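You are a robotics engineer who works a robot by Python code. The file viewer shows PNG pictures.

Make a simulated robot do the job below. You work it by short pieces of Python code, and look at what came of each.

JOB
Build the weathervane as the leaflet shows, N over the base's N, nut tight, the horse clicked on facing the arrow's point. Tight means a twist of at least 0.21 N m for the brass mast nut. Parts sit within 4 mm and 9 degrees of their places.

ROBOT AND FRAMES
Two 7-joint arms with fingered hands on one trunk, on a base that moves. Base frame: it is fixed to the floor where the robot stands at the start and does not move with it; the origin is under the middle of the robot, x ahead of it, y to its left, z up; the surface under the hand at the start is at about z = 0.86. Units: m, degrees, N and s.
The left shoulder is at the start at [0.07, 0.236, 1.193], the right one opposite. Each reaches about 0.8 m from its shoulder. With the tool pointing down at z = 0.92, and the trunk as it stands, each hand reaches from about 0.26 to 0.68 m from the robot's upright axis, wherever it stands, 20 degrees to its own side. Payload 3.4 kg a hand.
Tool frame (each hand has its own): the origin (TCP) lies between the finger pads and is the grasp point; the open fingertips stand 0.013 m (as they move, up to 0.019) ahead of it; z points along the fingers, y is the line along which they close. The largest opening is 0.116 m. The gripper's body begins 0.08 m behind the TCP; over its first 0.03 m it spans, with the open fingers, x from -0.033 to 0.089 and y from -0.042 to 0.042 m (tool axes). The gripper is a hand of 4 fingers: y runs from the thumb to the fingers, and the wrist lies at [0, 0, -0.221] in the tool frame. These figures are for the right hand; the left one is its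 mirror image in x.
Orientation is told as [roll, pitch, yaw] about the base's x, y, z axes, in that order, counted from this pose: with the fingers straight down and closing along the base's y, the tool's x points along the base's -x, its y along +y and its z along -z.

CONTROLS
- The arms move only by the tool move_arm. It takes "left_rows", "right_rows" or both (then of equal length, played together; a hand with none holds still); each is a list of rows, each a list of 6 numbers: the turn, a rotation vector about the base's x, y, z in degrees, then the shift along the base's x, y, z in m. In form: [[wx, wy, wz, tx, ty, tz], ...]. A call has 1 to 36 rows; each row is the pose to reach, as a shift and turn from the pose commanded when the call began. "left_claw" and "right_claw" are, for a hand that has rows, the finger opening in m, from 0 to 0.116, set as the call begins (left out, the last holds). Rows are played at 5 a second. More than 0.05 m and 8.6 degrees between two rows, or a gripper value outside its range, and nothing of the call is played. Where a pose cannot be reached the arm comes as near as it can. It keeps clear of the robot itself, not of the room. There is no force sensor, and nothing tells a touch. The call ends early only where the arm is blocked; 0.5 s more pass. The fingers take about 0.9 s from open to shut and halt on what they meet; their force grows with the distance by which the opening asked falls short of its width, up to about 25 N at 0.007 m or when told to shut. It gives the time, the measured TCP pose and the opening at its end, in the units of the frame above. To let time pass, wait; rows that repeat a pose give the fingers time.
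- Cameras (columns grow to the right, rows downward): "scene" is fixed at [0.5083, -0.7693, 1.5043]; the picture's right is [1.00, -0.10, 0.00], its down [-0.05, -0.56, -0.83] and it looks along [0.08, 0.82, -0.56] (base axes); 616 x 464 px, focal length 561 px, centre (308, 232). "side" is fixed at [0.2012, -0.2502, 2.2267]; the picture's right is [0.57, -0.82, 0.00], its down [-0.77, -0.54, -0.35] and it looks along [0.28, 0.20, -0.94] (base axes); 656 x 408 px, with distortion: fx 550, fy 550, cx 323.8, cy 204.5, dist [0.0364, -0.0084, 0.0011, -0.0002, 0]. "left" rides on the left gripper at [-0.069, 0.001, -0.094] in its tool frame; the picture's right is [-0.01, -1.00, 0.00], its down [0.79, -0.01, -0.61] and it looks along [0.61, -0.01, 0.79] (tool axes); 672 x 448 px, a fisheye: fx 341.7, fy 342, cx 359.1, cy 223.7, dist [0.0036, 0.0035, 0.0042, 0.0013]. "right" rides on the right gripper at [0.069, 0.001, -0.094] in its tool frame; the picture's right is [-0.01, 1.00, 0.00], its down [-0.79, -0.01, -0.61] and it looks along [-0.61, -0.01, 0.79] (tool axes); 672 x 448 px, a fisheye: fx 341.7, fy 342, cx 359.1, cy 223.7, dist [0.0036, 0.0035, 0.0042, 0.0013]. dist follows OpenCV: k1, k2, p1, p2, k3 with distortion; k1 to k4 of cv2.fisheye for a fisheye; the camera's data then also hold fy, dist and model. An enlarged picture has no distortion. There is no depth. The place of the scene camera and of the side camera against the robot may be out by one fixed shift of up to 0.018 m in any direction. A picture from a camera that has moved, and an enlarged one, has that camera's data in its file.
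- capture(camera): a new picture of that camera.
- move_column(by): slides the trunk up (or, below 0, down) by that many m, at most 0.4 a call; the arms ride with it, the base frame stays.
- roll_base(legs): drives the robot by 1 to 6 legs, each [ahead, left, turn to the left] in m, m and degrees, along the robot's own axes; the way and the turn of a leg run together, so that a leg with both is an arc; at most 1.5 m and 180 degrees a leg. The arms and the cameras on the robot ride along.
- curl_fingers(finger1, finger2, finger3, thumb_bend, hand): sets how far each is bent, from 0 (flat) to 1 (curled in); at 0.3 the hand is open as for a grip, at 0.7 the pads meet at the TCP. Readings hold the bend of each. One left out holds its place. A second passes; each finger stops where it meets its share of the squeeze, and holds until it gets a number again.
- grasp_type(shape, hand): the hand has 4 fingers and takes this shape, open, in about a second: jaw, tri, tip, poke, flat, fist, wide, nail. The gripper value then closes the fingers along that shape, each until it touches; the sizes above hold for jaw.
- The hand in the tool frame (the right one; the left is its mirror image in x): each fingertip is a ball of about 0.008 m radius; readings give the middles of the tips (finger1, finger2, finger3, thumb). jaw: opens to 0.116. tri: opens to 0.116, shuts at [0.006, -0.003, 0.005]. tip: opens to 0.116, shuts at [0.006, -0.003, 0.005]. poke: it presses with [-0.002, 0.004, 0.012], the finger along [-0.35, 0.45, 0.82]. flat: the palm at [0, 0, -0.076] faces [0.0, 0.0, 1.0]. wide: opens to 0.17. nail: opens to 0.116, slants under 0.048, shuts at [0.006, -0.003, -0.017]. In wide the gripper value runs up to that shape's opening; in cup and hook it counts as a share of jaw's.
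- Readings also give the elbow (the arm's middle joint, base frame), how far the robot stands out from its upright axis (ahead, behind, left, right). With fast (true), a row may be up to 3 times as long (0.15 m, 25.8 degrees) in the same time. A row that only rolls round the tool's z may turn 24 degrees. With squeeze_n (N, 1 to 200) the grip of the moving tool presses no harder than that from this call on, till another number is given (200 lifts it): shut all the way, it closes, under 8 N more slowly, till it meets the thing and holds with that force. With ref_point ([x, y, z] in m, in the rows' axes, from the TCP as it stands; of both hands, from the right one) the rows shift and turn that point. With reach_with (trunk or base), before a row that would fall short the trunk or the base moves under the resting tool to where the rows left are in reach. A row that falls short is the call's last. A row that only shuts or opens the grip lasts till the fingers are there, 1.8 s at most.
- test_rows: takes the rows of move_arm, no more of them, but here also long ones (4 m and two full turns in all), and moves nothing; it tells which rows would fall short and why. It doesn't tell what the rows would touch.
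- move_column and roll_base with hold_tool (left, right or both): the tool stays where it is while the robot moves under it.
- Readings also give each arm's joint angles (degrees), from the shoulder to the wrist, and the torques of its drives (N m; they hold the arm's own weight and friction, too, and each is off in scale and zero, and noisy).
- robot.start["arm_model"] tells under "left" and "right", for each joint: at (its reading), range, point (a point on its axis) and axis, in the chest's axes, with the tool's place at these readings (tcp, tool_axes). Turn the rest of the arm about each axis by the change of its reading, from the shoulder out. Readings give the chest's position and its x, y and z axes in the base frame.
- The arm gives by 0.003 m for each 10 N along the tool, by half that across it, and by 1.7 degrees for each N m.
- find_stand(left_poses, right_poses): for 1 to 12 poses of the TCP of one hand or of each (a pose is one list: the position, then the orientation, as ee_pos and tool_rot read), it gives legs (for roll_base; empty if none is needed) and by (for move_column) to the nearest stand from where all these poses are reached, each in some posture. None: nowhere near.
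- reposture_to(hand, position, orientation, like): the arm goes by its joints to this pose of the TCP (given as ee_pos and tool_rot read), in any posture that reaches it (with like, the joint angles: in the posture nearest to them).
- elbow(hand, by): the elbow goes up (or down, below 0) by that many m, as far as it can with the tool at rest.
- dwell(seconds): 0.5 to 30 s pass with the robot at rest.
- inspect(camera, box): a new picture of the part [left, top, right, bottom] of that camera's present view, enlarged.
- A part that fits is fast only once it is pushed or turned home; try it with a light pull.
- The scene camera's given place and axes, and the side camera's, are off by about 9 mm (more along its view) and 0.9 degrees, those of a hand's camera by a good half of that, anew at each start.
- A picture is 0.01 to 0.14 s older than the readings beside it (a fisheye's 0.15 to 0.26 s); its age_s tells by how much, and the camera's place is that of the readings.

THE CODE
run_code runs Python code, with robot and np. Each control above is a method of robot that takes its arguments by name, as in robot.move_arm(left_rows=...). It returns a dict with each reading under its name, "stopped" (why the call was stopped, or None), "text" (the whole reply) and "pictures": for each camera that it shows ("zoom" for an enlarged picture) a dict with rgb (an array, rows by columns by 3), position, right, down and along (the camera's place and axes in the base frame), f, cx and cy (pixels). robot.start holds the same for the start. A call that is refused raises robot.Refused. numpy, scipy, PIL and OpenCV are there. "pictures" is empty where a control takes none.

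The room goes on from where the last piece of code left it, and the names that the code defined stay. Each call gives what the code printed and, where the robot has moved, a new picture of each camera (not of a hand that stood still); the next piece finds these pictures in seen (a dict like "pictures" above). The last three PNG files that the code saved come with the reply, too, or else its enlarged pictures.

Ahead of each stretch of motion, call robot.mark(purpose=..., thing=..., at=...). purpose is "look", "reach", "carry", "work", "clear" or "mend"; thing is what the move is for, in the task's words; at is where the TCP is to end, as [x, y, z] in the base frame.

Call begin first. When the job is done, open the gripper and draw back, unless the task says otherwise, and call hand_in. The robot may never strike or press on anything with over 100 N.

Request:
begin()

```text
The code runs in /workdir/runs/start0.
time_s: 0.0
left_ee_pos: [0.4417, 0.1322, 1.1757]
left_tool_rot: [0.0, 0.0, 0.0]
left_grip_width: 0.1159
left_shape: jaw
left_bend: [0.3, 0.3, 0.3, 0.3]
left_fingertips: [[-0.0189, 0.0654, 0.0046], [0.0191, 0.0662, 0.0046], [0.0187, -0.0662, 0.0049], [-0.0187, -0.0661, 0.0046]]
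left_joint angles: [105.0, 34.4, -72.0, 94.3, -74.4, 114.8, -24.7]
left_joint torques: [11.57, -0.65, 5.18, 0.64, -0.04, 0.08, 0.01]
left_elbow: [0.2996, 0.3674, 1.2646]
right_ee_pos: [0.3621, -0.1939, 1.1458]
right_tool_rot: [0.1, 0.1, 0.0]
right_grip_width: 0.1159
right_shape: jaw
right_bend: [0.3, 0.3, 0.3, 0.3]
right_fingertips: [[0.0187, 0.066, 0.0055], [-0.019, 0.0662, 0.005], [-0.0193, -0.0658, 0.0048], [0.0194, -0.0667, 0.005]]
right_joint angles: [-8.0, 144.1, 31.3, 119.6, -35.9, 76.2, 132.4]
right_joint torques: [6.2, 2.85, 3.35, -4.55, -0.01, 0.01, -0.02]
right_elbow: [0.1232, -0.3859, 1.4202]
trunk travel left (down, up): [-0.7, 0.24]
robot x, y, heading: [0.0011, 0.0017, -0.0]
stands out: [0.538, 0.263, 0.44, 0.459]
chest position: [0.0031, -0.0005, 1.1935]
chest axes: [[1.0, 0.0, -0.0024], [0.0, 1.0, 0.0002], [0.0024, -0.0002, 1.0]]
at 0 s; pictures: scene, right, left, side
```

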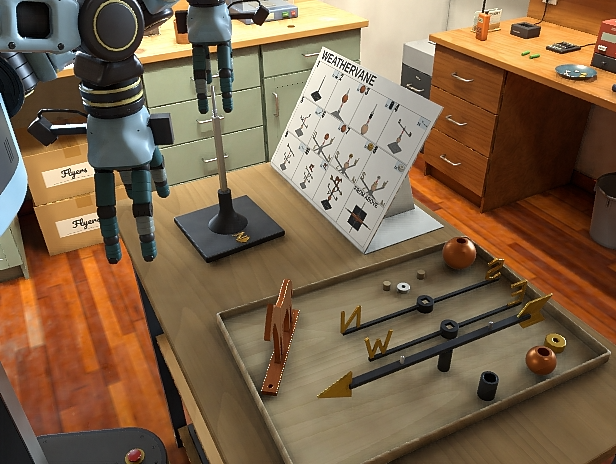

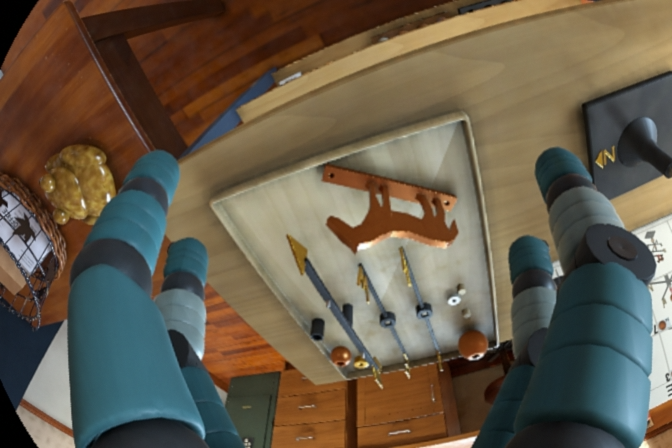

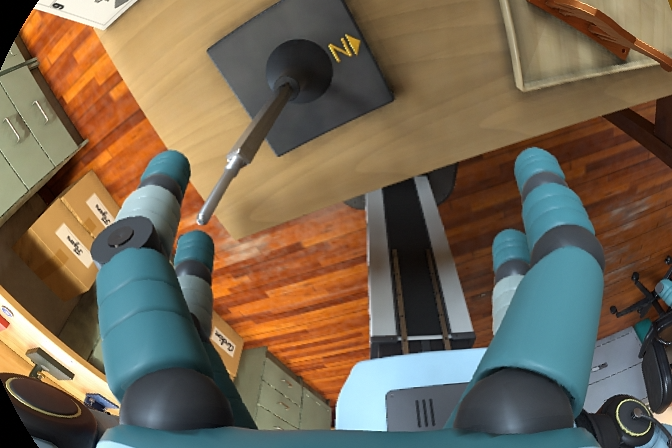

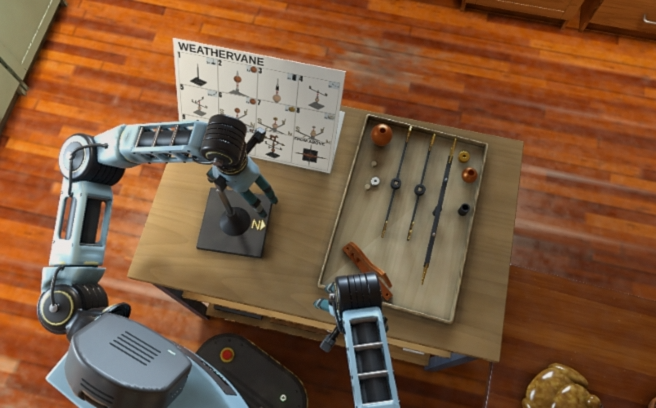

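```python
from PIL import Image
import cv2
print(robot.start.keys())
r=robot.inspect(camera="scene", box=[265,35,455,260])
print(r['text'])
print({k:(v if k!='rgb' else v.shape) for k,v in r['pictures']['zoom'].items()})
r=robot.inspect(camera="side", box=[165,30,355,180])
```

```text
dict_keys(['stopped', 'text', 'time_s', 'left_ee_pos', 'left_tool_rot', 'left_grip_width', 'left_shape', 'left_bend', 'left_fingertips', 'left_joint angles', 'left_joint torques', 'left_elbow', 'right_ee_pos', 'right_tool_rot', 'right_grip_width', 'right_shape', 'right_bend', 'right_fingertips', 'right_joint angles', 'right_joint torques', 'right_elbow', 'trunk travel left (down, up)', 'robot x, y, heading', 'stands out', 'chest position', 'chest axes', 'pictures', 'arm_model'])
2.06 times; it has an f, cx and cy of its own
{'position': array([ 0.5083, -0.7693,  1.5043]), 'right': array([ 0.9953, -0.097 ,  0.    ]), 'down': array([-0.0547, -0.5607, -0.8262]), 'along': array([ 0.0801,  0.8223, -0.5634]), 'f': 1156.2, 'cx': 200.8, 'cy': 406.3, 'age_s': 0.023, 'rgb': (464, 616, 3)}
at 0 s; pictures: 002_zoom.png, 003_zoom.png
```

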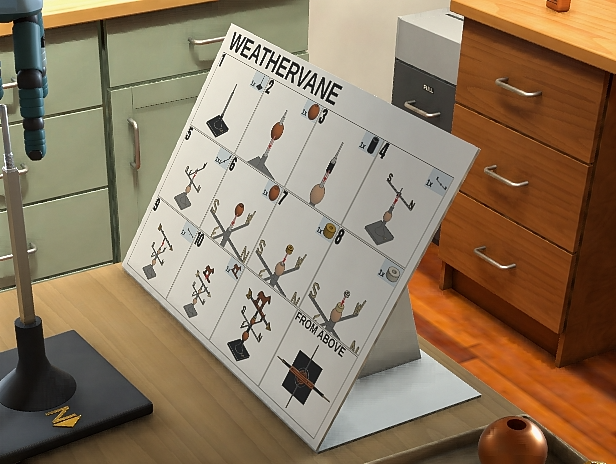

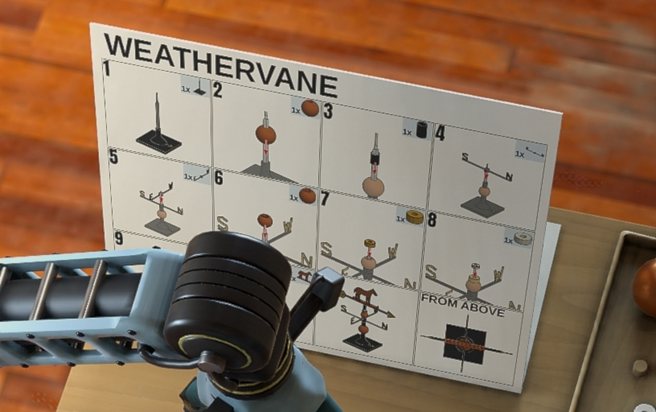

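```python
def zoom(cam, box, name=None):
    r=robot.inspect(camera=cam, box=box)
    p=r['pictures']['zoom']
    if name: Image.fromarray(p['rgb']).save(name)
    return p
z1=zoom("side",[170,45,270,110])
z2=zoom("side",[250,55,350,120])
z3=zoom("side",[255,105,345,170])
```

```text
at 0 s; pictures: 004_zoom.png, 005_zoom.png, 006_zoom.png
```

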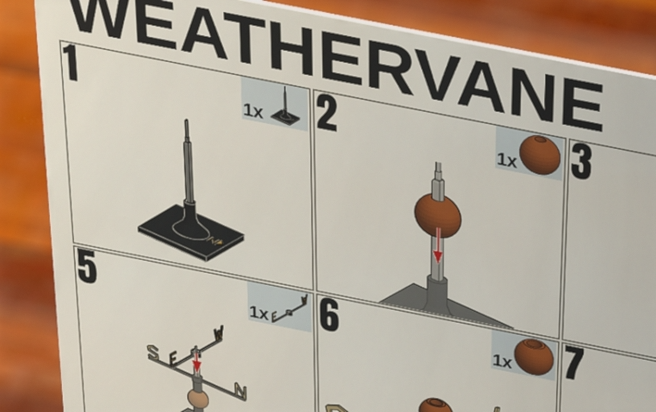

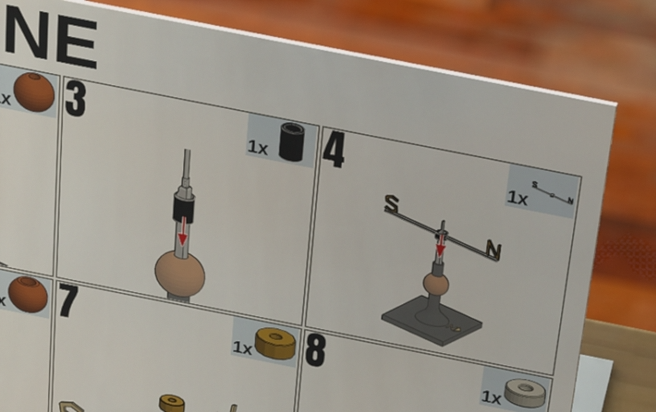

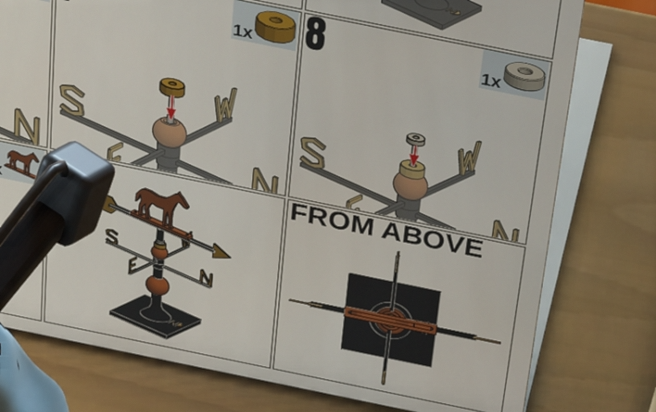

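```python
z1=zoom("scene",[275,100,375,175])
z2=zoom("scene",[275,140,375,215])
z3=zoom("scene",[310,170,410,245])
```

```text
at 0 s; pictures: 007_zoom.png, 008_zoom.png, 009_zoom.png
```

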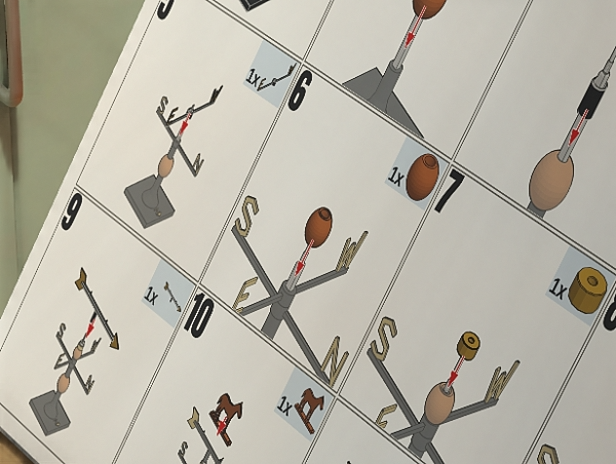

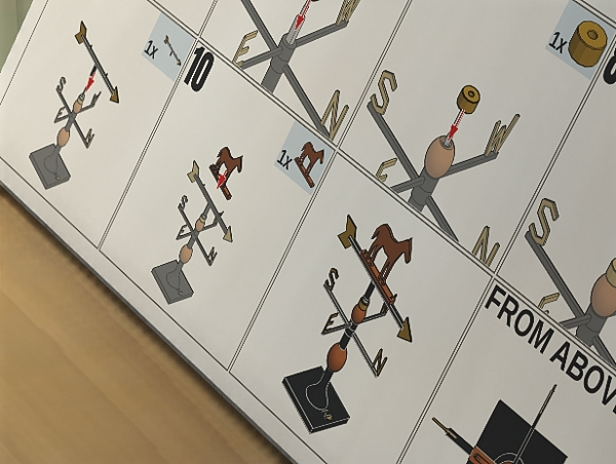

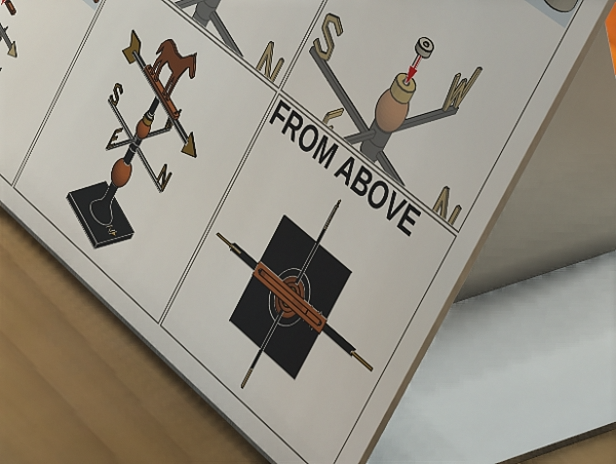

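```python
z1=zoom("scene",[370,225,520,338])
z2=zoom("scene",[465,285,616,410])
z3=zoom("scene",[240,265,420,410])
```

```text
at 0 s; pictures: 010_zoom.png, 011_zoom.png, 012_zoom.png
```

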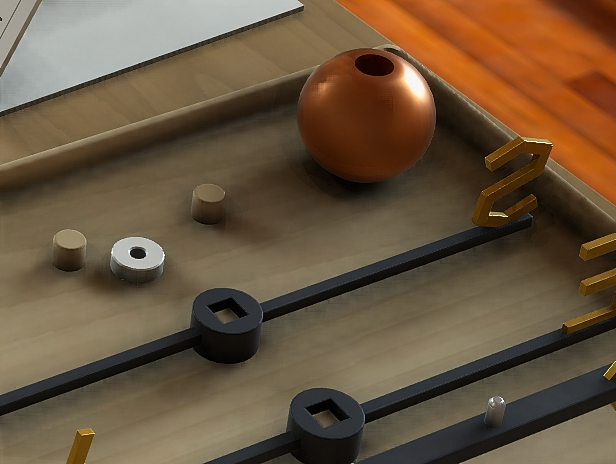

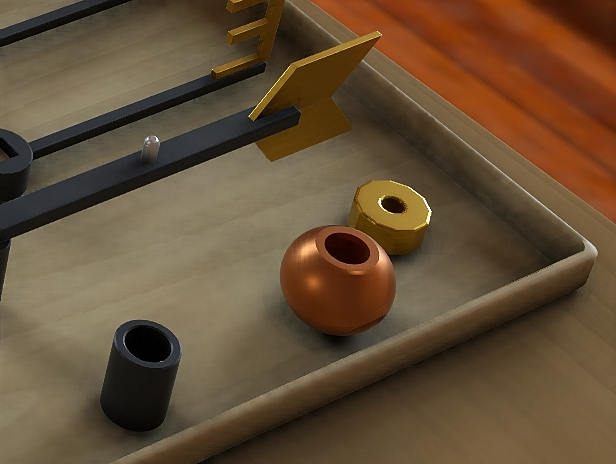

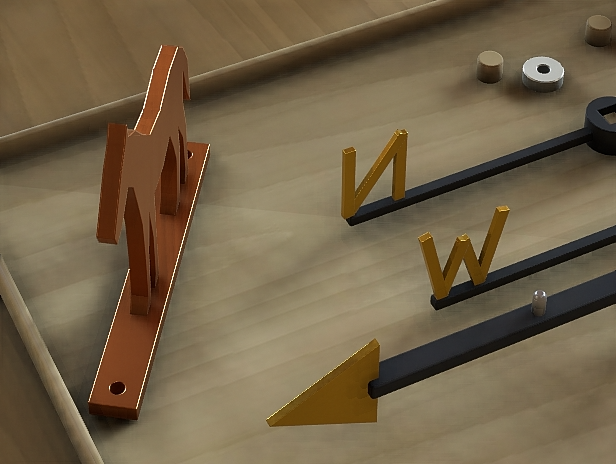

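```python
z1=zoom("side",[355,110,495,200])
z2=zoom("side",[355,170,495,260])
z3=zoom("side",[330,225,470,315])
```

```text
at 0 s; pictures: 013_zoom.png, 014_zoom.png, 015_zoom.png
```

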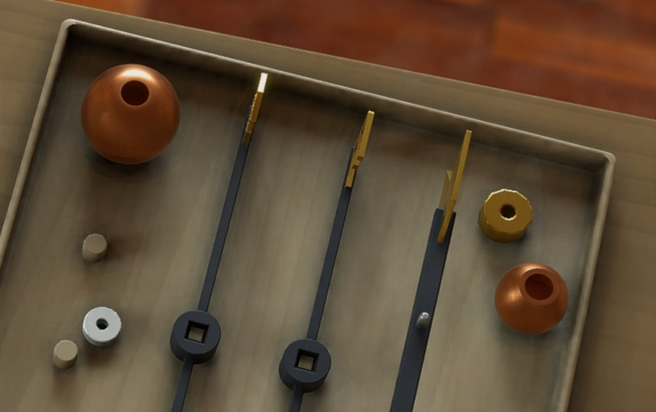

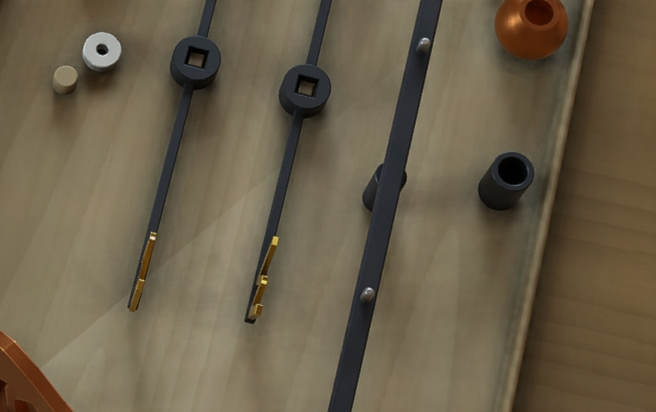

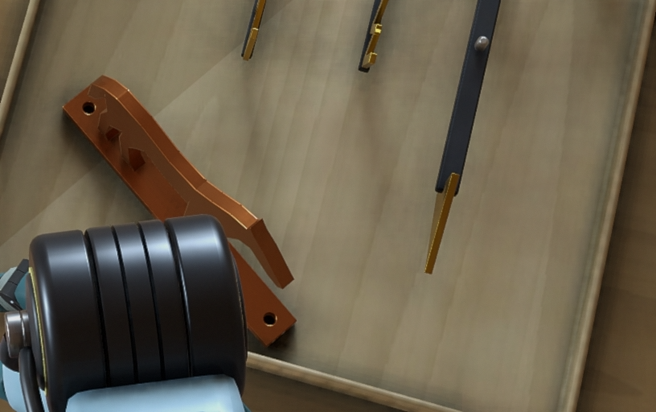

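```python
z1=zoom("scene",[160,170,300,275])
z2=zoom("scene",[150,70,290,175])
z3=zoom("left",[170,0,410,240])
```

```text
at 0 s; pictures: 016_zoom.png, 017_zoom.png, 018_zoom.png
```

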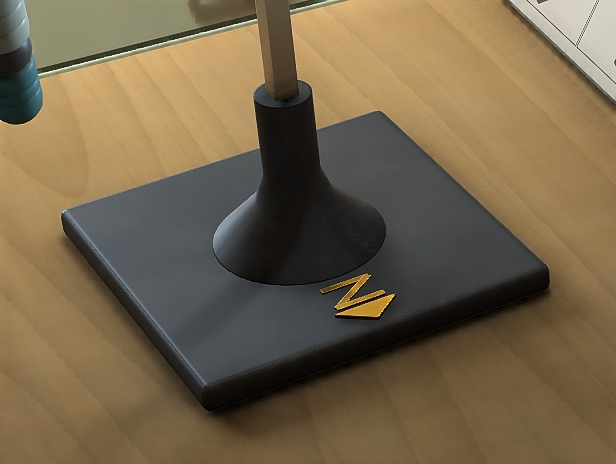

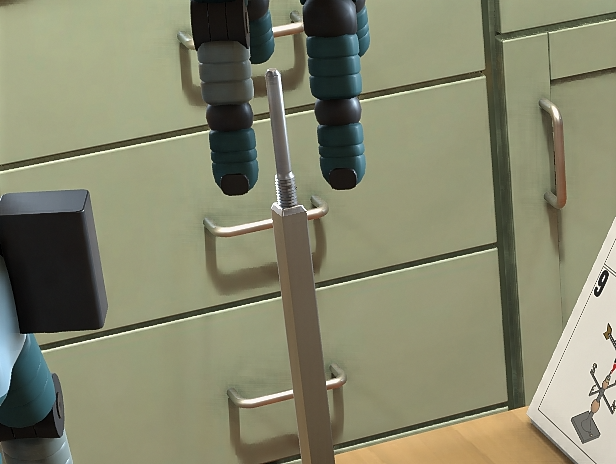

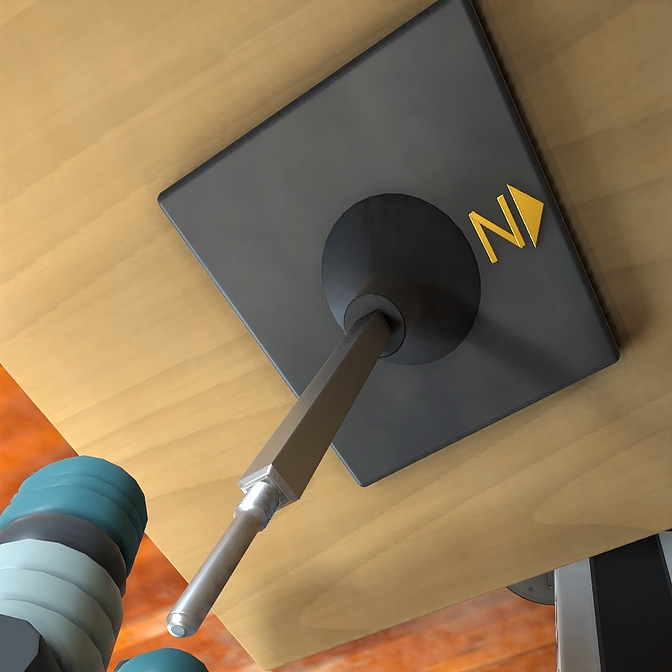

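```python
for k,p in robot.start['pictures'].items():
    print(k,{a:(b if a!='rgb' else b.shape) for a,b in p.items()})
print({a:(b if a!='rgb' else b.shape) for a,b in z3.items()})
import json
print(robot.start['arm_model'])
import os; print(os.listdir('.'))
```

```text
scene {'position': array([ 0.5083, -0.7693,  1.5043]), 'right': array([ 0.9953, -0.097 ,  0.    ]), 'down': array([-0.0547, -0.5607, -0.8262]), 'along': array([ 0.0801,  0.8223, -0.5634]), 'f': 560.6, 'cx': 308.0, 'cy': 232.0, 'age_s': 0.023, 'rgb': (464, 616, 3)}
right {'position': array([ 0.2932, -0.1946,  1.2417]), 'right': array([0.0088, 1.    , 0.0024]), 'down': array([ 0.7954, -0.0086,  0.606 ]), 'along': array([ 0.606 , -0.0035, -0.7954]), 'f': 341.7, 'cx': 359.1, 'cy': 223.7, 'fy': 342.0, 'dist': array([0.0036, 0.0035, 0.0042, 0.0013]), 'model': 'fisheye', 'age_s': 0.198, 'rgb': (448, 672, 3)}
left {'position': array([0.512 , 0.132 , 1.2698]), 'right': array([ 7.3e-03, -1.0e+00, -3.0e-04]), 'down': array([-0.7939, -0.006 ,  0.608 ]), 'along': array([-0.6081, -0.0042, -0.7939]), 'f': 341.7, 'cx': 359.1, 'cy': 223.7, 'fy': 342.0, 'dist': array([0.0036, 0.0035, 0.0042, 0.0013]), 'model': 'fisheye', 'age_s': 0.24, 'rgb': (448, 672, 3)}
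side {'position': array([ 0.2012, -0.2502,  2.2267]), 'right': array([ 0.5729, -0.8196,  0.    ]), 'down': array([-0.7687, -0.5374, -0.3468]), 'along': array([ 0.2842,  0.1987, -0.9379]), 'f': 550.0, 'cx': 323.8, 'cy': 204.5, 'fy': 550.0, 'dist': array([ 0.0364, -0.0084,  0.0011, -0.0002,  0.    ]), 'model': 'radial', 'age_s': 0.024, 'rgb': (408, 656, 3)}
{'position': array([0.512 , 0.132 , 1.2698]), 'right': array([ 7.3e-03, -1.0e+00, -3.0e-04]), 'down': array([-0.7939, -0.006 ,  0.608 ]), 'along': array([-0.6081, -0.0042, -0.7939]), 'f': 726.9, 'cx': 540.0, 'cy': 633.2, 'age_s': 0.24, 'rgb': (672, 672, 3)}
{'left': {'at': [105.0, 34.44, -72.02, 94.29, -74.39, 114.79, -24.68], 'range': [[-66.0, 170.0], [-23.0, 147.0], [-147.0, 147.0], [2.0, 144.0], [-164.0, 164.0], [-115.0, 115.0], [-172.0, 172.0]], 'point': [[0.0672, 0.1694, 0.0002], [0.0672, 0.2363, 0.0002], [0.1325, 0.2827, 0.0179], [0.2975, 0.3685, 0.0716], [0.3579, 0.3029, 0.1197], [0.4359, 0.1328, 0.2066], [0.4361, 0.1327, 0.1516]], 'axis': [[0.0, -1.0, 0.0002], [-0.2611, 0.0002, 0.9653], [-0.7961, -0.5656, -0.2152], [0.4169, -0.2547, -0.8725], [-0.3779, 0.8245, -0.4212], [0.9084, 0.4182, 0.0035], [-0.0041, 0.0006, 1.0]], 'slides': [False, False, False, False, False, False, False], 'tcp': [0.4368, 0.1326, -0.0148], 'tool_axes': [[-1.0, -0.0007, -0.0041], [-0.0007, 1.0, -0.0006], [0.0041, -0.0006, -1.0]]}, 'right': {'at': [-7.96, 144.05, 31.26, 119.61, -35.86, 76.22, 132.41], 'range': [[-66.0, 170.0], [-23.0, 147.0], [-147.0, 147.0], [2.0, 144.0], [-164.0, 164.0], [-115.0, 115.0], [-172.0, 172.0]], 'point': [[0.0672, -0.169, 0.0003], [0.0672, -0.2359, 0.0003], [0.0762, -0.284, 0.0661], [0.1228, -0.3844, 0.225], [0.2078, -0.3294, 0.2247], [0.356, -0.1942, 0.1762], [0.3562, -0.1941, 0.1212]], 'axis': [[0.0, -1.0, 0.0002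], [-0.9907, 0.0, 0.1362], [0.1103, -0.5869, 0.8021], [-0.4458, 0.6921, 0.5677], [0.7178, 0.6553, -0.2352], [-0.6746, 0.7382, -0.0021], [0.0037, 0.0006, -1.0]], 'slides': [False, False, False, False, False, False, False], 'tcp': [0.3568, -0.194, -0.0452], 'tool_axes': [[-1.0, -0.0002, -0.0037], [-0.0002, 1.0, 0.0006], [0.0037, 0.0006, -1.0]]}}
['now.json', '.link', '.new', '.mark', '.shown', 'printed.txt', 'pics']
at 0 s; pictures: none, as the robot has not moved
```

```python
from scipy.spatial.transform import Rotation as Rot
from scipy.optimize import least_squares
np.set_printoptions(precision=4,suppress=True,linewidth=160)
def camR(p):
    M=np.stack([p['right'],p['down'],p['along']],1).astype(float)
    u,s,vt=np.linalg.svd(M); return u@vt
def norm_xy(p,u,v):
    f=p['f']; fy=p.get('fy',f)
    if 'model' in p:
        K=np.array([[f,0,p['cx']],[0,fy,p['cy']],[0,0,1.]])
        pt=np.array([[[u,v]]],float)
        if p['model']=='fisheye': q=cv2.fisheye.undistortPoints(pt,K,np.array(p['dist'],float))
        else: q=cv2.undistortPoints(pt,K,np.array(p['dist'],float))
        return q[0,0]
    return np.array([(u-p['cx'])/f,(v-p['cy'])/fy])
def ray0(p,u,v):
    x,y=norm_xy(p,u,v); d=camR(p)@np.array([x,y,1.]); return np.array(p['position'],float),d/np.linalg.norm(d)
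def tri(rays):
    A=np.zeros((3,3));b=np.zeros(3)
    for o,d in rays:
        P=np.eye(3)-np.outer(d,d);A+=P;b+=P@o
    X=np.linalg.solve(A,b)
    return X,[float(np.linalg.norm(np.cross(X-o,d))) for o,d in rays]
def onz(r,z):
    o,d=r; return o+d*(z-o[2])/d[2]
Z={}
Z['side_base']=zoom("side",[185,175,305,265])
Z['right_base']=zoom("right",[560,50,672,220])
Z['right_tray']=zoom("right",[270,230,510,400])
for k in Z: print(k,Z[k]['rgb'].shape,Z[k]['f'],Z[k]['along'])
```

```text
side_base (412, 656, 3) 2516.9 [ 0.2842  0.1987 -0.9379]
right_base (672, 672, 3) 840.8 [ 0.606  -0.0035 -0.7954]
right_tray (672, 672, 3) 823.3 [ 0.606  -0.0035 -0.7954]
at 0 s; pictures: 019_zoom.png, 020_zoom.png, 021_zoom.png
```

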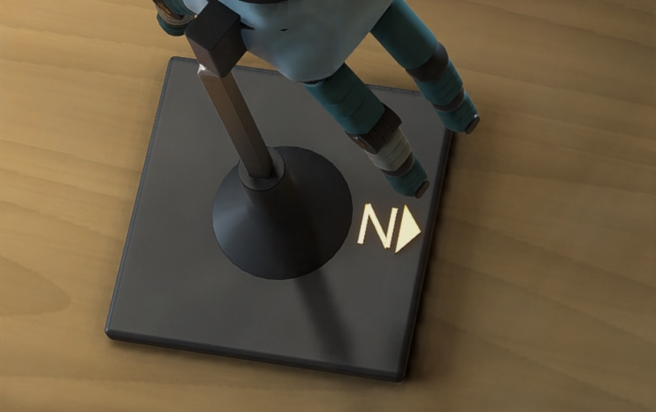

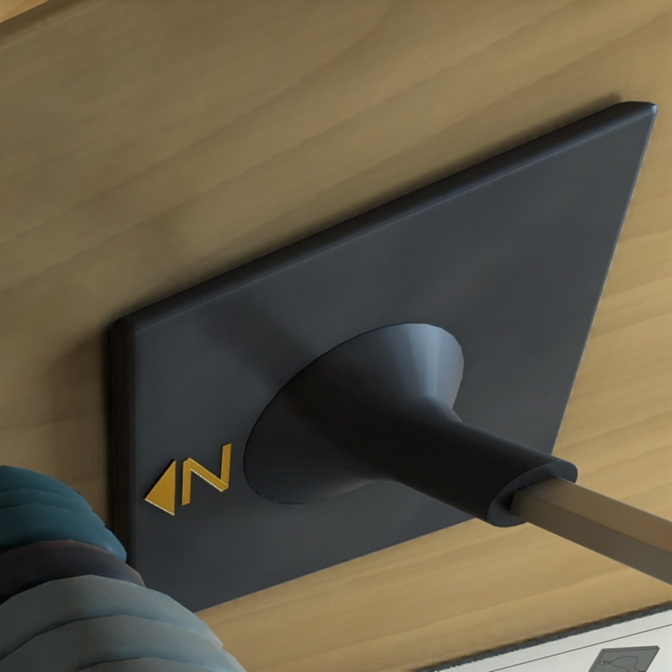

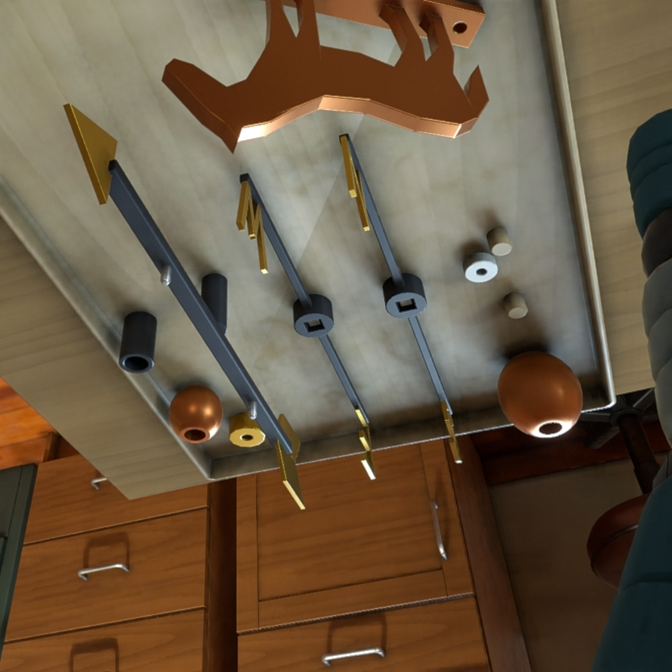

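```python
Z['scA']=zoom("scene",[370,225,520,338]);Z['scB']=zoom("scene",[465,285,616,410]);Z['scC']=zoom("scene",[240,265,420,410])
Z['sdA']=zoom("side",[355,110,495,200]);Z['sdB']=zoom("side",[355,170,495,260]);Z['sdC']=zoom("side",[330,225,470,315])
Z['scD']=zoom("scene",[160,170,300,275]);Z['scE']=zoom("scene",[150,70,290,175]);Z['lfD']=zoom("left",[170,0,410,240])
Z['scF']=zoom("scene",[85,165,205,275]);Z['sdF']=zoom("side",[300,270,400,340])
def proj0(p,X):
    q=camR(p).T@(np.array(X,float)-p['position'])
    if 'model' in p:
        K=np.array([[p['f'],0,p['cx']],[0,p['fy'],p['cy']],[0,0,1.]])
        if p['model']=='fisheye': return cv2.fisheye.projectPoints(q.reshape(1,1,3),np.zeros(3),np.zeros(3),K,np.array(p['dist'],float))[0].ravel()
        return cv2.projectPoints(q.reshape(1,3),np.zeros(3),np.zeros(3),K,np.array(p['dist'],float))[0].ravel()
    return np.array([p['cx']+p['f']*q[0]/q[2],p['cy']+p['f']*q[1]/q[2]])
R0=np.diag([-1.,1,-1])
def toolR(rpy): return Rot.from_euler('xyz',rpy,degrees=True).as_matrix()@R0
def tips(s,h): return np.array(s[h+'_ee_pos'])+np.array(s[h+'_fingertips'])@toolR(s[h+'_tool_rot']).T
S0=robot.start
def draw(p,pts,rad=None,name=None,projf=None,scale=1):
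    projf=projf or proj0
    im=np.ascontiguousarray(p['rgb'].copy())
    if scale!=1: im=cv2.resize(im,None,fx=scale,fy=scale,interpolation=cv2.INTER_CUBIC)
    for X in pts:
        uv=(projf(p,X)+.5)*scale-.5
        if not np.all(np.abs(uv)<1e4): continue
        c=(int(round(uv[0]*8)),int(round(uv[1]*8)))
        cv2.circle(im,c,12,(255,0,0),-1,cv2.LINE_AA,3)
        if rad:
            d=np.dot(np.array(X)-p['position'],p['along'])
            cv2.circle(im,c,int(8*rad*p['f']/d*scale),(0,255,0),1,cv2.LINE_AA,3)
    if name: Image.fromarray(im).save(name)
    return im
T=np.vstack([tips(S0,'left'),tips(S0,'right')])
draw(Z['scF'],T,0.008,'a.png');draw(Z['scE'],T,0.008,'b.png');
Image.fromarray(np.vstack([draw(Z['side_base'],T,0.008),draw(Z['sdF'],T,0.008)])).save('c.png')
```

```text
at 0 s; pictures: a.png, b.png, c.png
```

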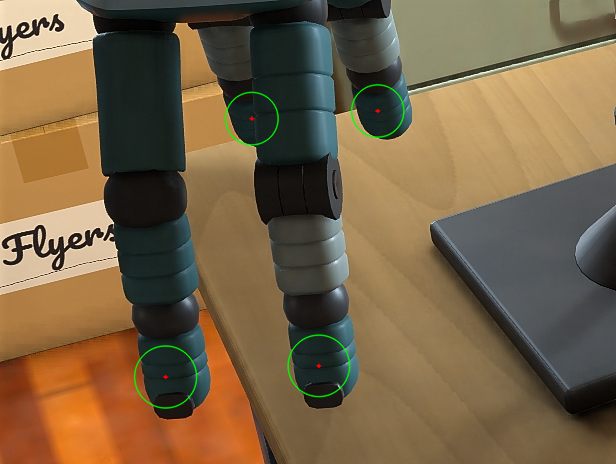

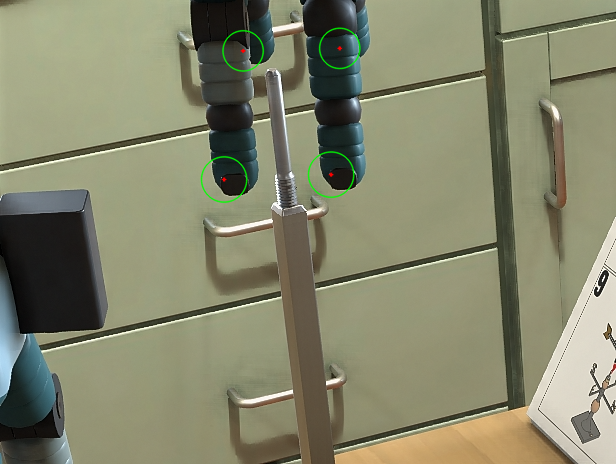

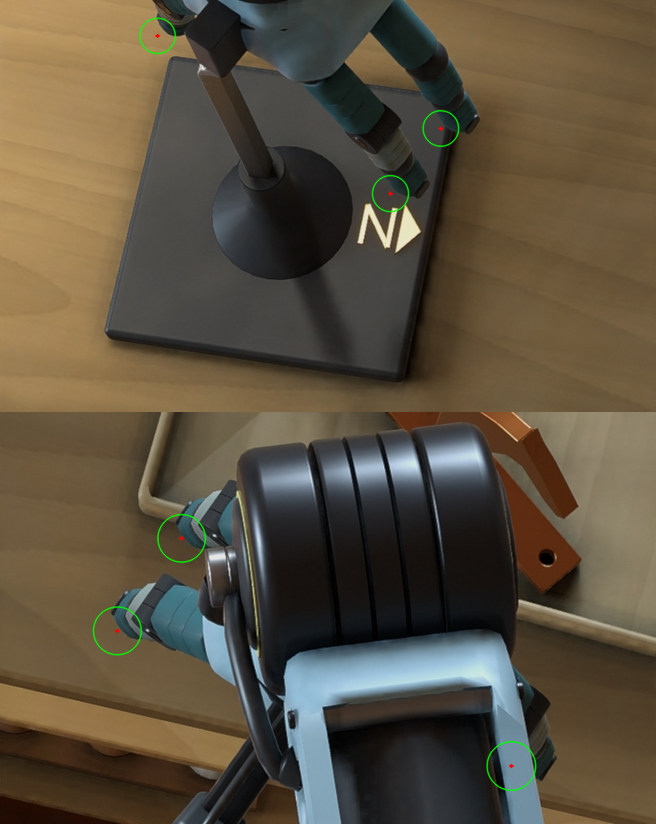

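```python
Z['rtL']=zoom("right",[100,130,260,300]);Z['rtR']=zoom("right",[470,130,630,300])
Z['lfL']=zoom("left",[100,130,260,300]);Z['lfR']=zoom("left",[470,130,630,300])
def drawS(p,pts,rad,projf=None,im=None,col=(0,255,0)):
    projf=projf or proj0
    if im is None: im=np.ascontiguousarray(p['rgb'].copy())
    for X in pts:
        X=np.array(X); d=X-p['position']; L=np.linalg.norm(d); d/=L
        a=np.cross(d,[0.3,0.5,0.8]);a/=np.linalg.norm(a);b=np.cross(d,a)
        P=np.array([projf(p,X+rad*(np.cos(t)*a+np.sin(t)*b)) for t in np.linspace(0,2*np.pi,60)])
        if np.abs(P).max()>5000: continue
        cv2.polylines(im,[np.round(P*8).astype(np.int32)],True,col,1,cv2.LINE_AA,3)
        uv=projf(p,X);cv2.circle(im,(int(uv[0]*8),int(uv[1]*8)),12,(255,0,0),-1,cv2.LINE_AA,3)
    return im
Image.fromarray(np.hstack([drawS(Z[k],tips(S0,'right'),0.008) for k in ['rtL','rtR']])).save('a.png')
Image.fromarray(np.hstack([drawS(Z[k],tips(S0,'left'),0.008) for k in ['lfL','lfR']])).save('b.png')
```

```text
at 0 s; pictures: a.png, b.png
```

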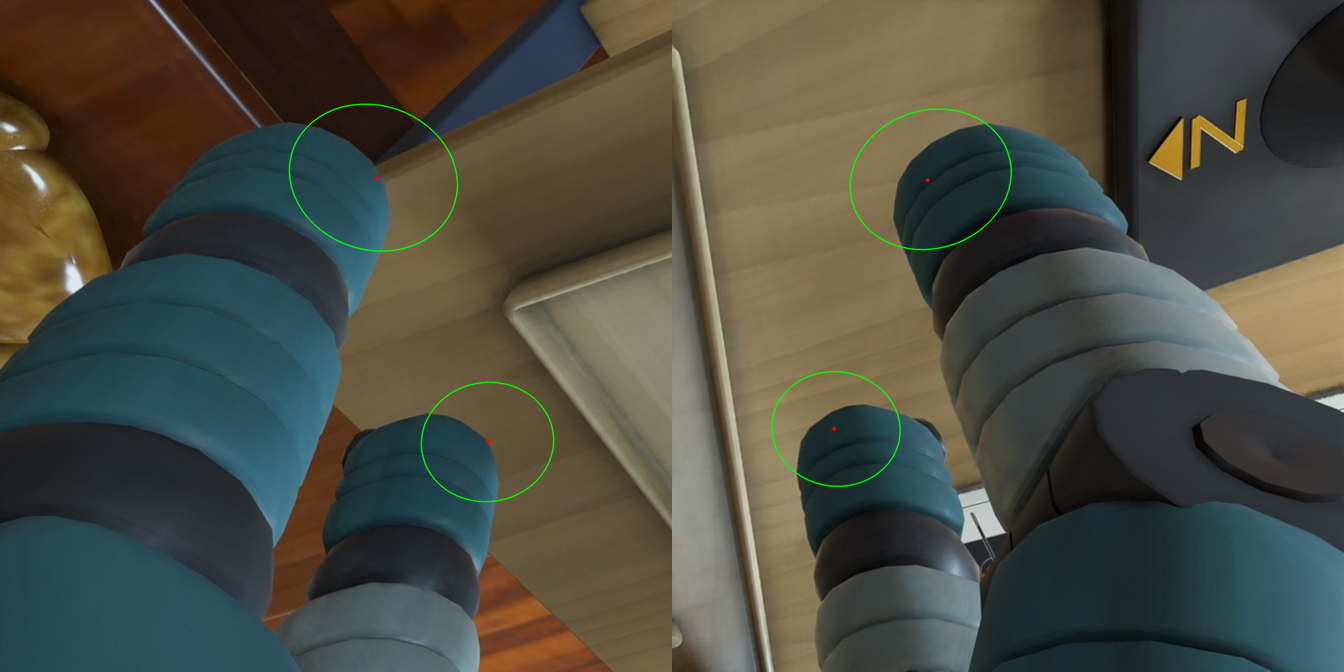

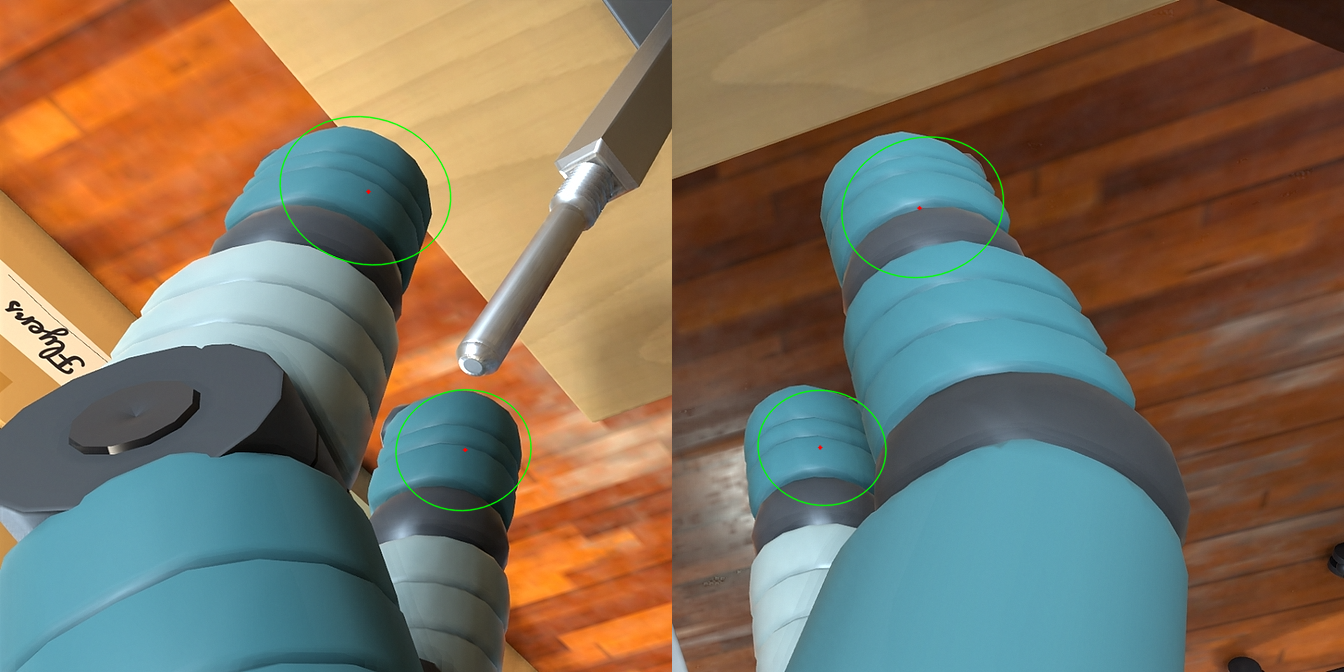

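```python
CAMOF={}
def camname(k):
    if k in CAMOF: return CAMOF[k]
    return {'sc':'scene','sd':'side','si':'side','lf':'left','rt':'right','ri':'right'}[k[:2]]
OBS=[] # (pic key, point name, u, v, sigma px)
def ob(k,sig=1.5,**kw):
    for n,(u,v) in kw.items(): OBS.append((k,n,u,v,sig))
ob('scA',ball=(375,64),washer=(137.5,252),ns=(227,311),ew=(326.5,412),pinT=(496,399),dow1=(208.5,192),dow2=(69,238))
ob('scB',nut=(392,204),sball=(348,247),sleeve=(148,343),pinT=(151,138))
ob('scC',hF=(118,388),hR=(190,154),atip=(267,423),pinF=(539,293))
ob('sdA',ball=(134,92),washer=(101.5,324),ns=(196,333),ew=(306,360),nut=(508,211),sball=(538,286),pinT=(424,317),dow1=(95,244),dow2=(65,352))
ob('sdB',sleeve=(513,169),pinF=(367.5,293))
ob('sdC',hR=(89,107),hF=(270,319),atip=(429,272))
ob('right_tray',ball=(551,428),washer=(482,271),ns=(406,304),ew=(315,324),nut=(246,437),sball=(196,435),sleeve=(136,363),pinF=(165,281),pinT=(252,416),dow2=(501,246),dow1=(517,312),hR=(460,28),atip=(67,104))
ob('scD',Ntip=(379,318),Nnear=(335,316),Nfar=(396,294),collar=(283,95))
ob('lfD',Ntip=(545,204),Nfar=(508,184),Nnear=(535,248),collar=(375,325),mtip=(179,630))
ob('side_base',Ntip=(421,234),Nfar=(406,205),Nnear=(396,253))
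ob('right_base',Ntip=(144,499),Nnear=(175,460),Nfar=(174,516),collar=(533,493))
ob('scE',mtip=(273,71))
KNOWN={}
for h,c in (('left','L'),('right','R')):
    for i,X in enumerate(tips(S0,h)): KNOWN[f'{c}{i+1}']=X
ob('scF',4,R4=(177,380),R3=(327,371),R2=(386,113))
ob('scE',4,L4=(342,166),L3=(235,172))
ob('side_base',4,L3=(408,180),L4=(459,114))
ob('sdF',4,R1=(136,200),R2=(198,107))
ob('rtL',8,R4=(305,200),R3=(428,475));ob('rtR',8,R1=(308,196),R2=(196,462))
ob('lfL',8,L1=(347,200),L2=(450,452));ob('lfR',8,L4=(231,203),L3=(139,443))
CAMS=['scene','side','left','right']
CE={c:np.zeros(6) for c in CAMS}
def cpose(p,cam,ce=None):
    e=(ce or CE)[cam]; R=camR(p)
    return np.array(p['position'])+R@e[3:], R@Rot.from_rotvec(e[:3]).as_matrix()
def fix(p,cam,ce=None):
    o,R=cpose(p,cam,ce); q=dict(p); q['position']=o;q['right'],q['down'],q['along']=R.T; return q
PT={}
def bundle(extra=None,verbose=True):
    names=sorted({o[1] for o in OBS if o[1] not in KNOWN})
    x0=[CE[c] for c in CAMS]
    for n in names:
        if n not in PT: PT[n]=tri([ray0(fix(Z[k],camname(k)),u,v) for k,m,u,v,s in OBS if m==n])[0]
        x0.append(PT[n])
    x0=np.concatenate(x0)
    keys=sorted({o[0] for o in OBS}); RR={k:camR(Z[k]) for k in keys}
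    NX=[norm_xy(Z[k],u,v) for k,n,u,v,s in OBS]
    def unpack(x):
        ce={c:x[6*i:6*i+6] for i,c in enumerate(CAMS)}
        P=dict(KNOWN);P.update({n:x[24+3*i:27+3*i] for i,n in enumerate(names)});return ce,P
    def res(x):
        ce,P=unpack(x);r=[]
        dR={c:Rot.from_rotvec(ce[c][:3]).as_matrix() for c in CAMS}
        cp={k:(Z[k]['position']+RR[k]@ce[camname(k)][3:],RR[k]@dR[camname(k)]) for k in keys}
        for (k,n,u,v,s),nx in zip(OBS,NX):
            o,R=cp[k];q=R.T@(P[n]-o); r+=list((q[:2]/q[2]-nx)*Z[k]['f']/s)
        for c in CAMS:
            sp,sr=(0.012,0.9) if c in('scene','side') else (0.004,0.5)
            r+=list(ce[c][:3]/np.radians(sr))+list(ce[c][3:]/sp)
        if extra: r+=extra(P)
        return np.array(r)
    s=least_squares(res,x0,loss='soft_l1',f_scale=2.0,x_scale=0.001)
    ce,P=unpack(s.x);CE.update(ce);PT.update(P)
    r=res(s.x)
    if verbose:
        for c in CAMS: print(c,np.degrees(CE[c][:3]),CE[c][3:]*1000)
        for i,o in enumerate(OBS):
            e=r[2*i:2*i+2]*o[4]
            if np.linalg.norm(e)/o[4]>1.8: print('res',o,e)
        cov=np.linalg.inv(s.jac.T@s.jac);sd=np.sqrt(np.diag(cov))
        for i,n in enumerate(names): print(n,P[n],sd[24+3*i:27+3*i]*1000)
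def ex(P): return [(P['mtip'][0]-P['collar'][0])/0.0005,(P['mtip'][1]-P['collar'][1])/0.0005,(P['ns'][2]-P['ew'][2])/0.0003,(P['hF'][2]-P['hR'][2])/0.0003,(P['dow1'][2]-P['dow2'][2])/0.0003]
bundle(ex)
```

```text
scene [-0.1038 -0.6468  0.7748] [ 1.8307  0.565  10.1493]
side [-0.4286  0.0506 -0.2772] [-7.9888 -2.8987 -3.2545]
left [0.1279 0.2665 0.3532] [1.0646 0.2123 0.1677]
right [-0.1374 -0.0641 -0.2113] [ 1.3095 -4.1346 10.9374]
Nfar [0.4731 0.1426 0.8761] [1.1098 1.1557 1.9423]
Nnear [0.4466 0.13   0.8753] [1.11   1.1319 1.9032]
Ntip [0.4651 0.1255 0.8755] [1.1    1.1141 1.8773]
atip [ 0.5586 -0.2835  0.9092] [1.4651 1.1519 1.6167]
ball [0.8489 0.0217 0.9192] [2.1579 1.6828 2.3402]
collar [0.4291 0.1976 0.9492] [0.9721 1.0172 1.7679]
dow1 [ 0.7726 -0.0058  0.8774] [1.924  1.4313 2.1134]
dow2 [ 0.7061 -0.0293  0.8773] [1.6869 1.2731 2.1076]
ew [ 0.7805 -0.1458  0.881 ] [2.1047 1.295  2.062 ]
hF [ 0.4978 -0.2276  0.872 ] [1.302  1.2654 1.6854]
hR [ 0.5397 -0.0806  0.8719] [1.3051 1.0234 1.686 ]
mtip [0.4291 0.1975 1.1604] [0.9158 0.9485 1.123 ]
ns [ 0.7584 -0.0852  0.881 ] [1.9124 1.2906 2.0615]
nut [ 0.9294 -0.1936  0.8805] [2.836  1.6293 2.5564]
pinF [ 0.6794 -0.2402  0.9239] [1.8134 1.1489 1.7837]
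pinT [ 0.8226 -0.1897  0.9246] [2.2761 1.3559 2.0628]
sball [ 0.8884 -0.2322  0.9008] [2.6811 1.5236 2.3678]
sleeve [ 0.7961 -0.2691  0.9005] [2.3424 1.3885 2.1234]
washer [ 0.7344 -0.0361  0.873 ] [1.8232 1.358  2.1894]
at 0 s; pictures: none, as the robot has not moved
```

```python
def projN(p,X):
    X=np.asarray(X,float).reshape(-1,3); q=(X-p['position'])@camR(p)
    z=np.maximum(q[:,2],1e-6); x=q[:,0]/z;y=q[:,1]/z
    if 'model' in p:
        d=p['dist']
        if p['model']=='fisheye':
            r=np.hypot(q[:,0],q[:,1])+1e-12;th=np.arctan2(r,q[:,2]);td=th*(1+d[0]*th**2+d[1]*th**4+d[2]*th**6+d[3]*th**8)
            x=q[:,0]/r*td;y=q[:,1]/r*td
        else:
            r2=x*x+y*y;k=1+d[0]*r2+d[1]*r2*r2
            x,y=x*k+2*d[2]*x*y+d[3]*(r2+2*x*x),y*k+d[2]*(r2+2*y*y)+2*d[3]*x*y
    return np.stack([p['cx']+p['f']*x,p['cy']+p.get('fy',p['f'])*y],1)
def ortho(p,z,x0,x1,y0,y1,res,grid=0.1):
    xs=np.arange(x1,x0,-res);ys=np.arange(y1,y0,-res)
    Y,X=np.meshgrid(ys,xs);P=np.stack([X.ravel(),Y.ravel(),np.full(X.size,z)],1)
    uv=projN(p,P).astype(np.float32)
    im=cv2.remap(p['rgb'],uv[:,0].reshape(X.shape),uv[:,1].reshape(X.shape),cv2.INTER_CUBIC)
    if grid:
        ov=im.copy()
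        for x in np.arange(np.ceil(x0/grid)*grid,x1,grid):
            r=int(round((x1-x)/res));cv2.line(ov,(0,r),(im.shape[1],r),(0,255,255),1);cv2.putText(im,f'{x:.3g}' if abs(x)>1e-9 else '0',(2,r-2),0,0.4,(255,255,0),1)
        for y in np.arange(np.ceil(y0/grid)*grid,y1,grid):
            c=int(round((y1-y)/res));cv2.line(ov,(c,0),(c,im.shape[0]),(0,255,255),1);cv2.putText(im,f'{y:.3g}' if abs(y)>1e-9 else '0',(c+2,10),0,0.4,(255,255,0),1)
        im=cv2.addWeighted(im,0.75,ov,0.25,0)
    return im
ps=fix(S0['pictures']['side'],'side')
Image.fromarray(ortho(ps,0.86,0,1.2,-0.7,0.7,0.0014)).save('a.png')
Image.fromarray(np.hstack([ortho(ps,0.0,-0.5,1.8,-1.4,0.9,0.003,0.2),ortho(fix(S0['pictures']['right'],'right'),0.0,-0.5,1.8,-1.4,0.9,0.003,0.2)])).save('b.png')
Image.fromarray(np.hstack([ortho(ps,0.25,-0.4,0.6,-0.6,0.6,0.0016,0.1),ortho(fix(S0['pictures']['left'],'left'),0.25,-0.4,0.6,-0.6,0.6,0.0016,0.1)])).save('c.png')
```

```text
at 0 s; pictures: a.png, b.png, c.png
```

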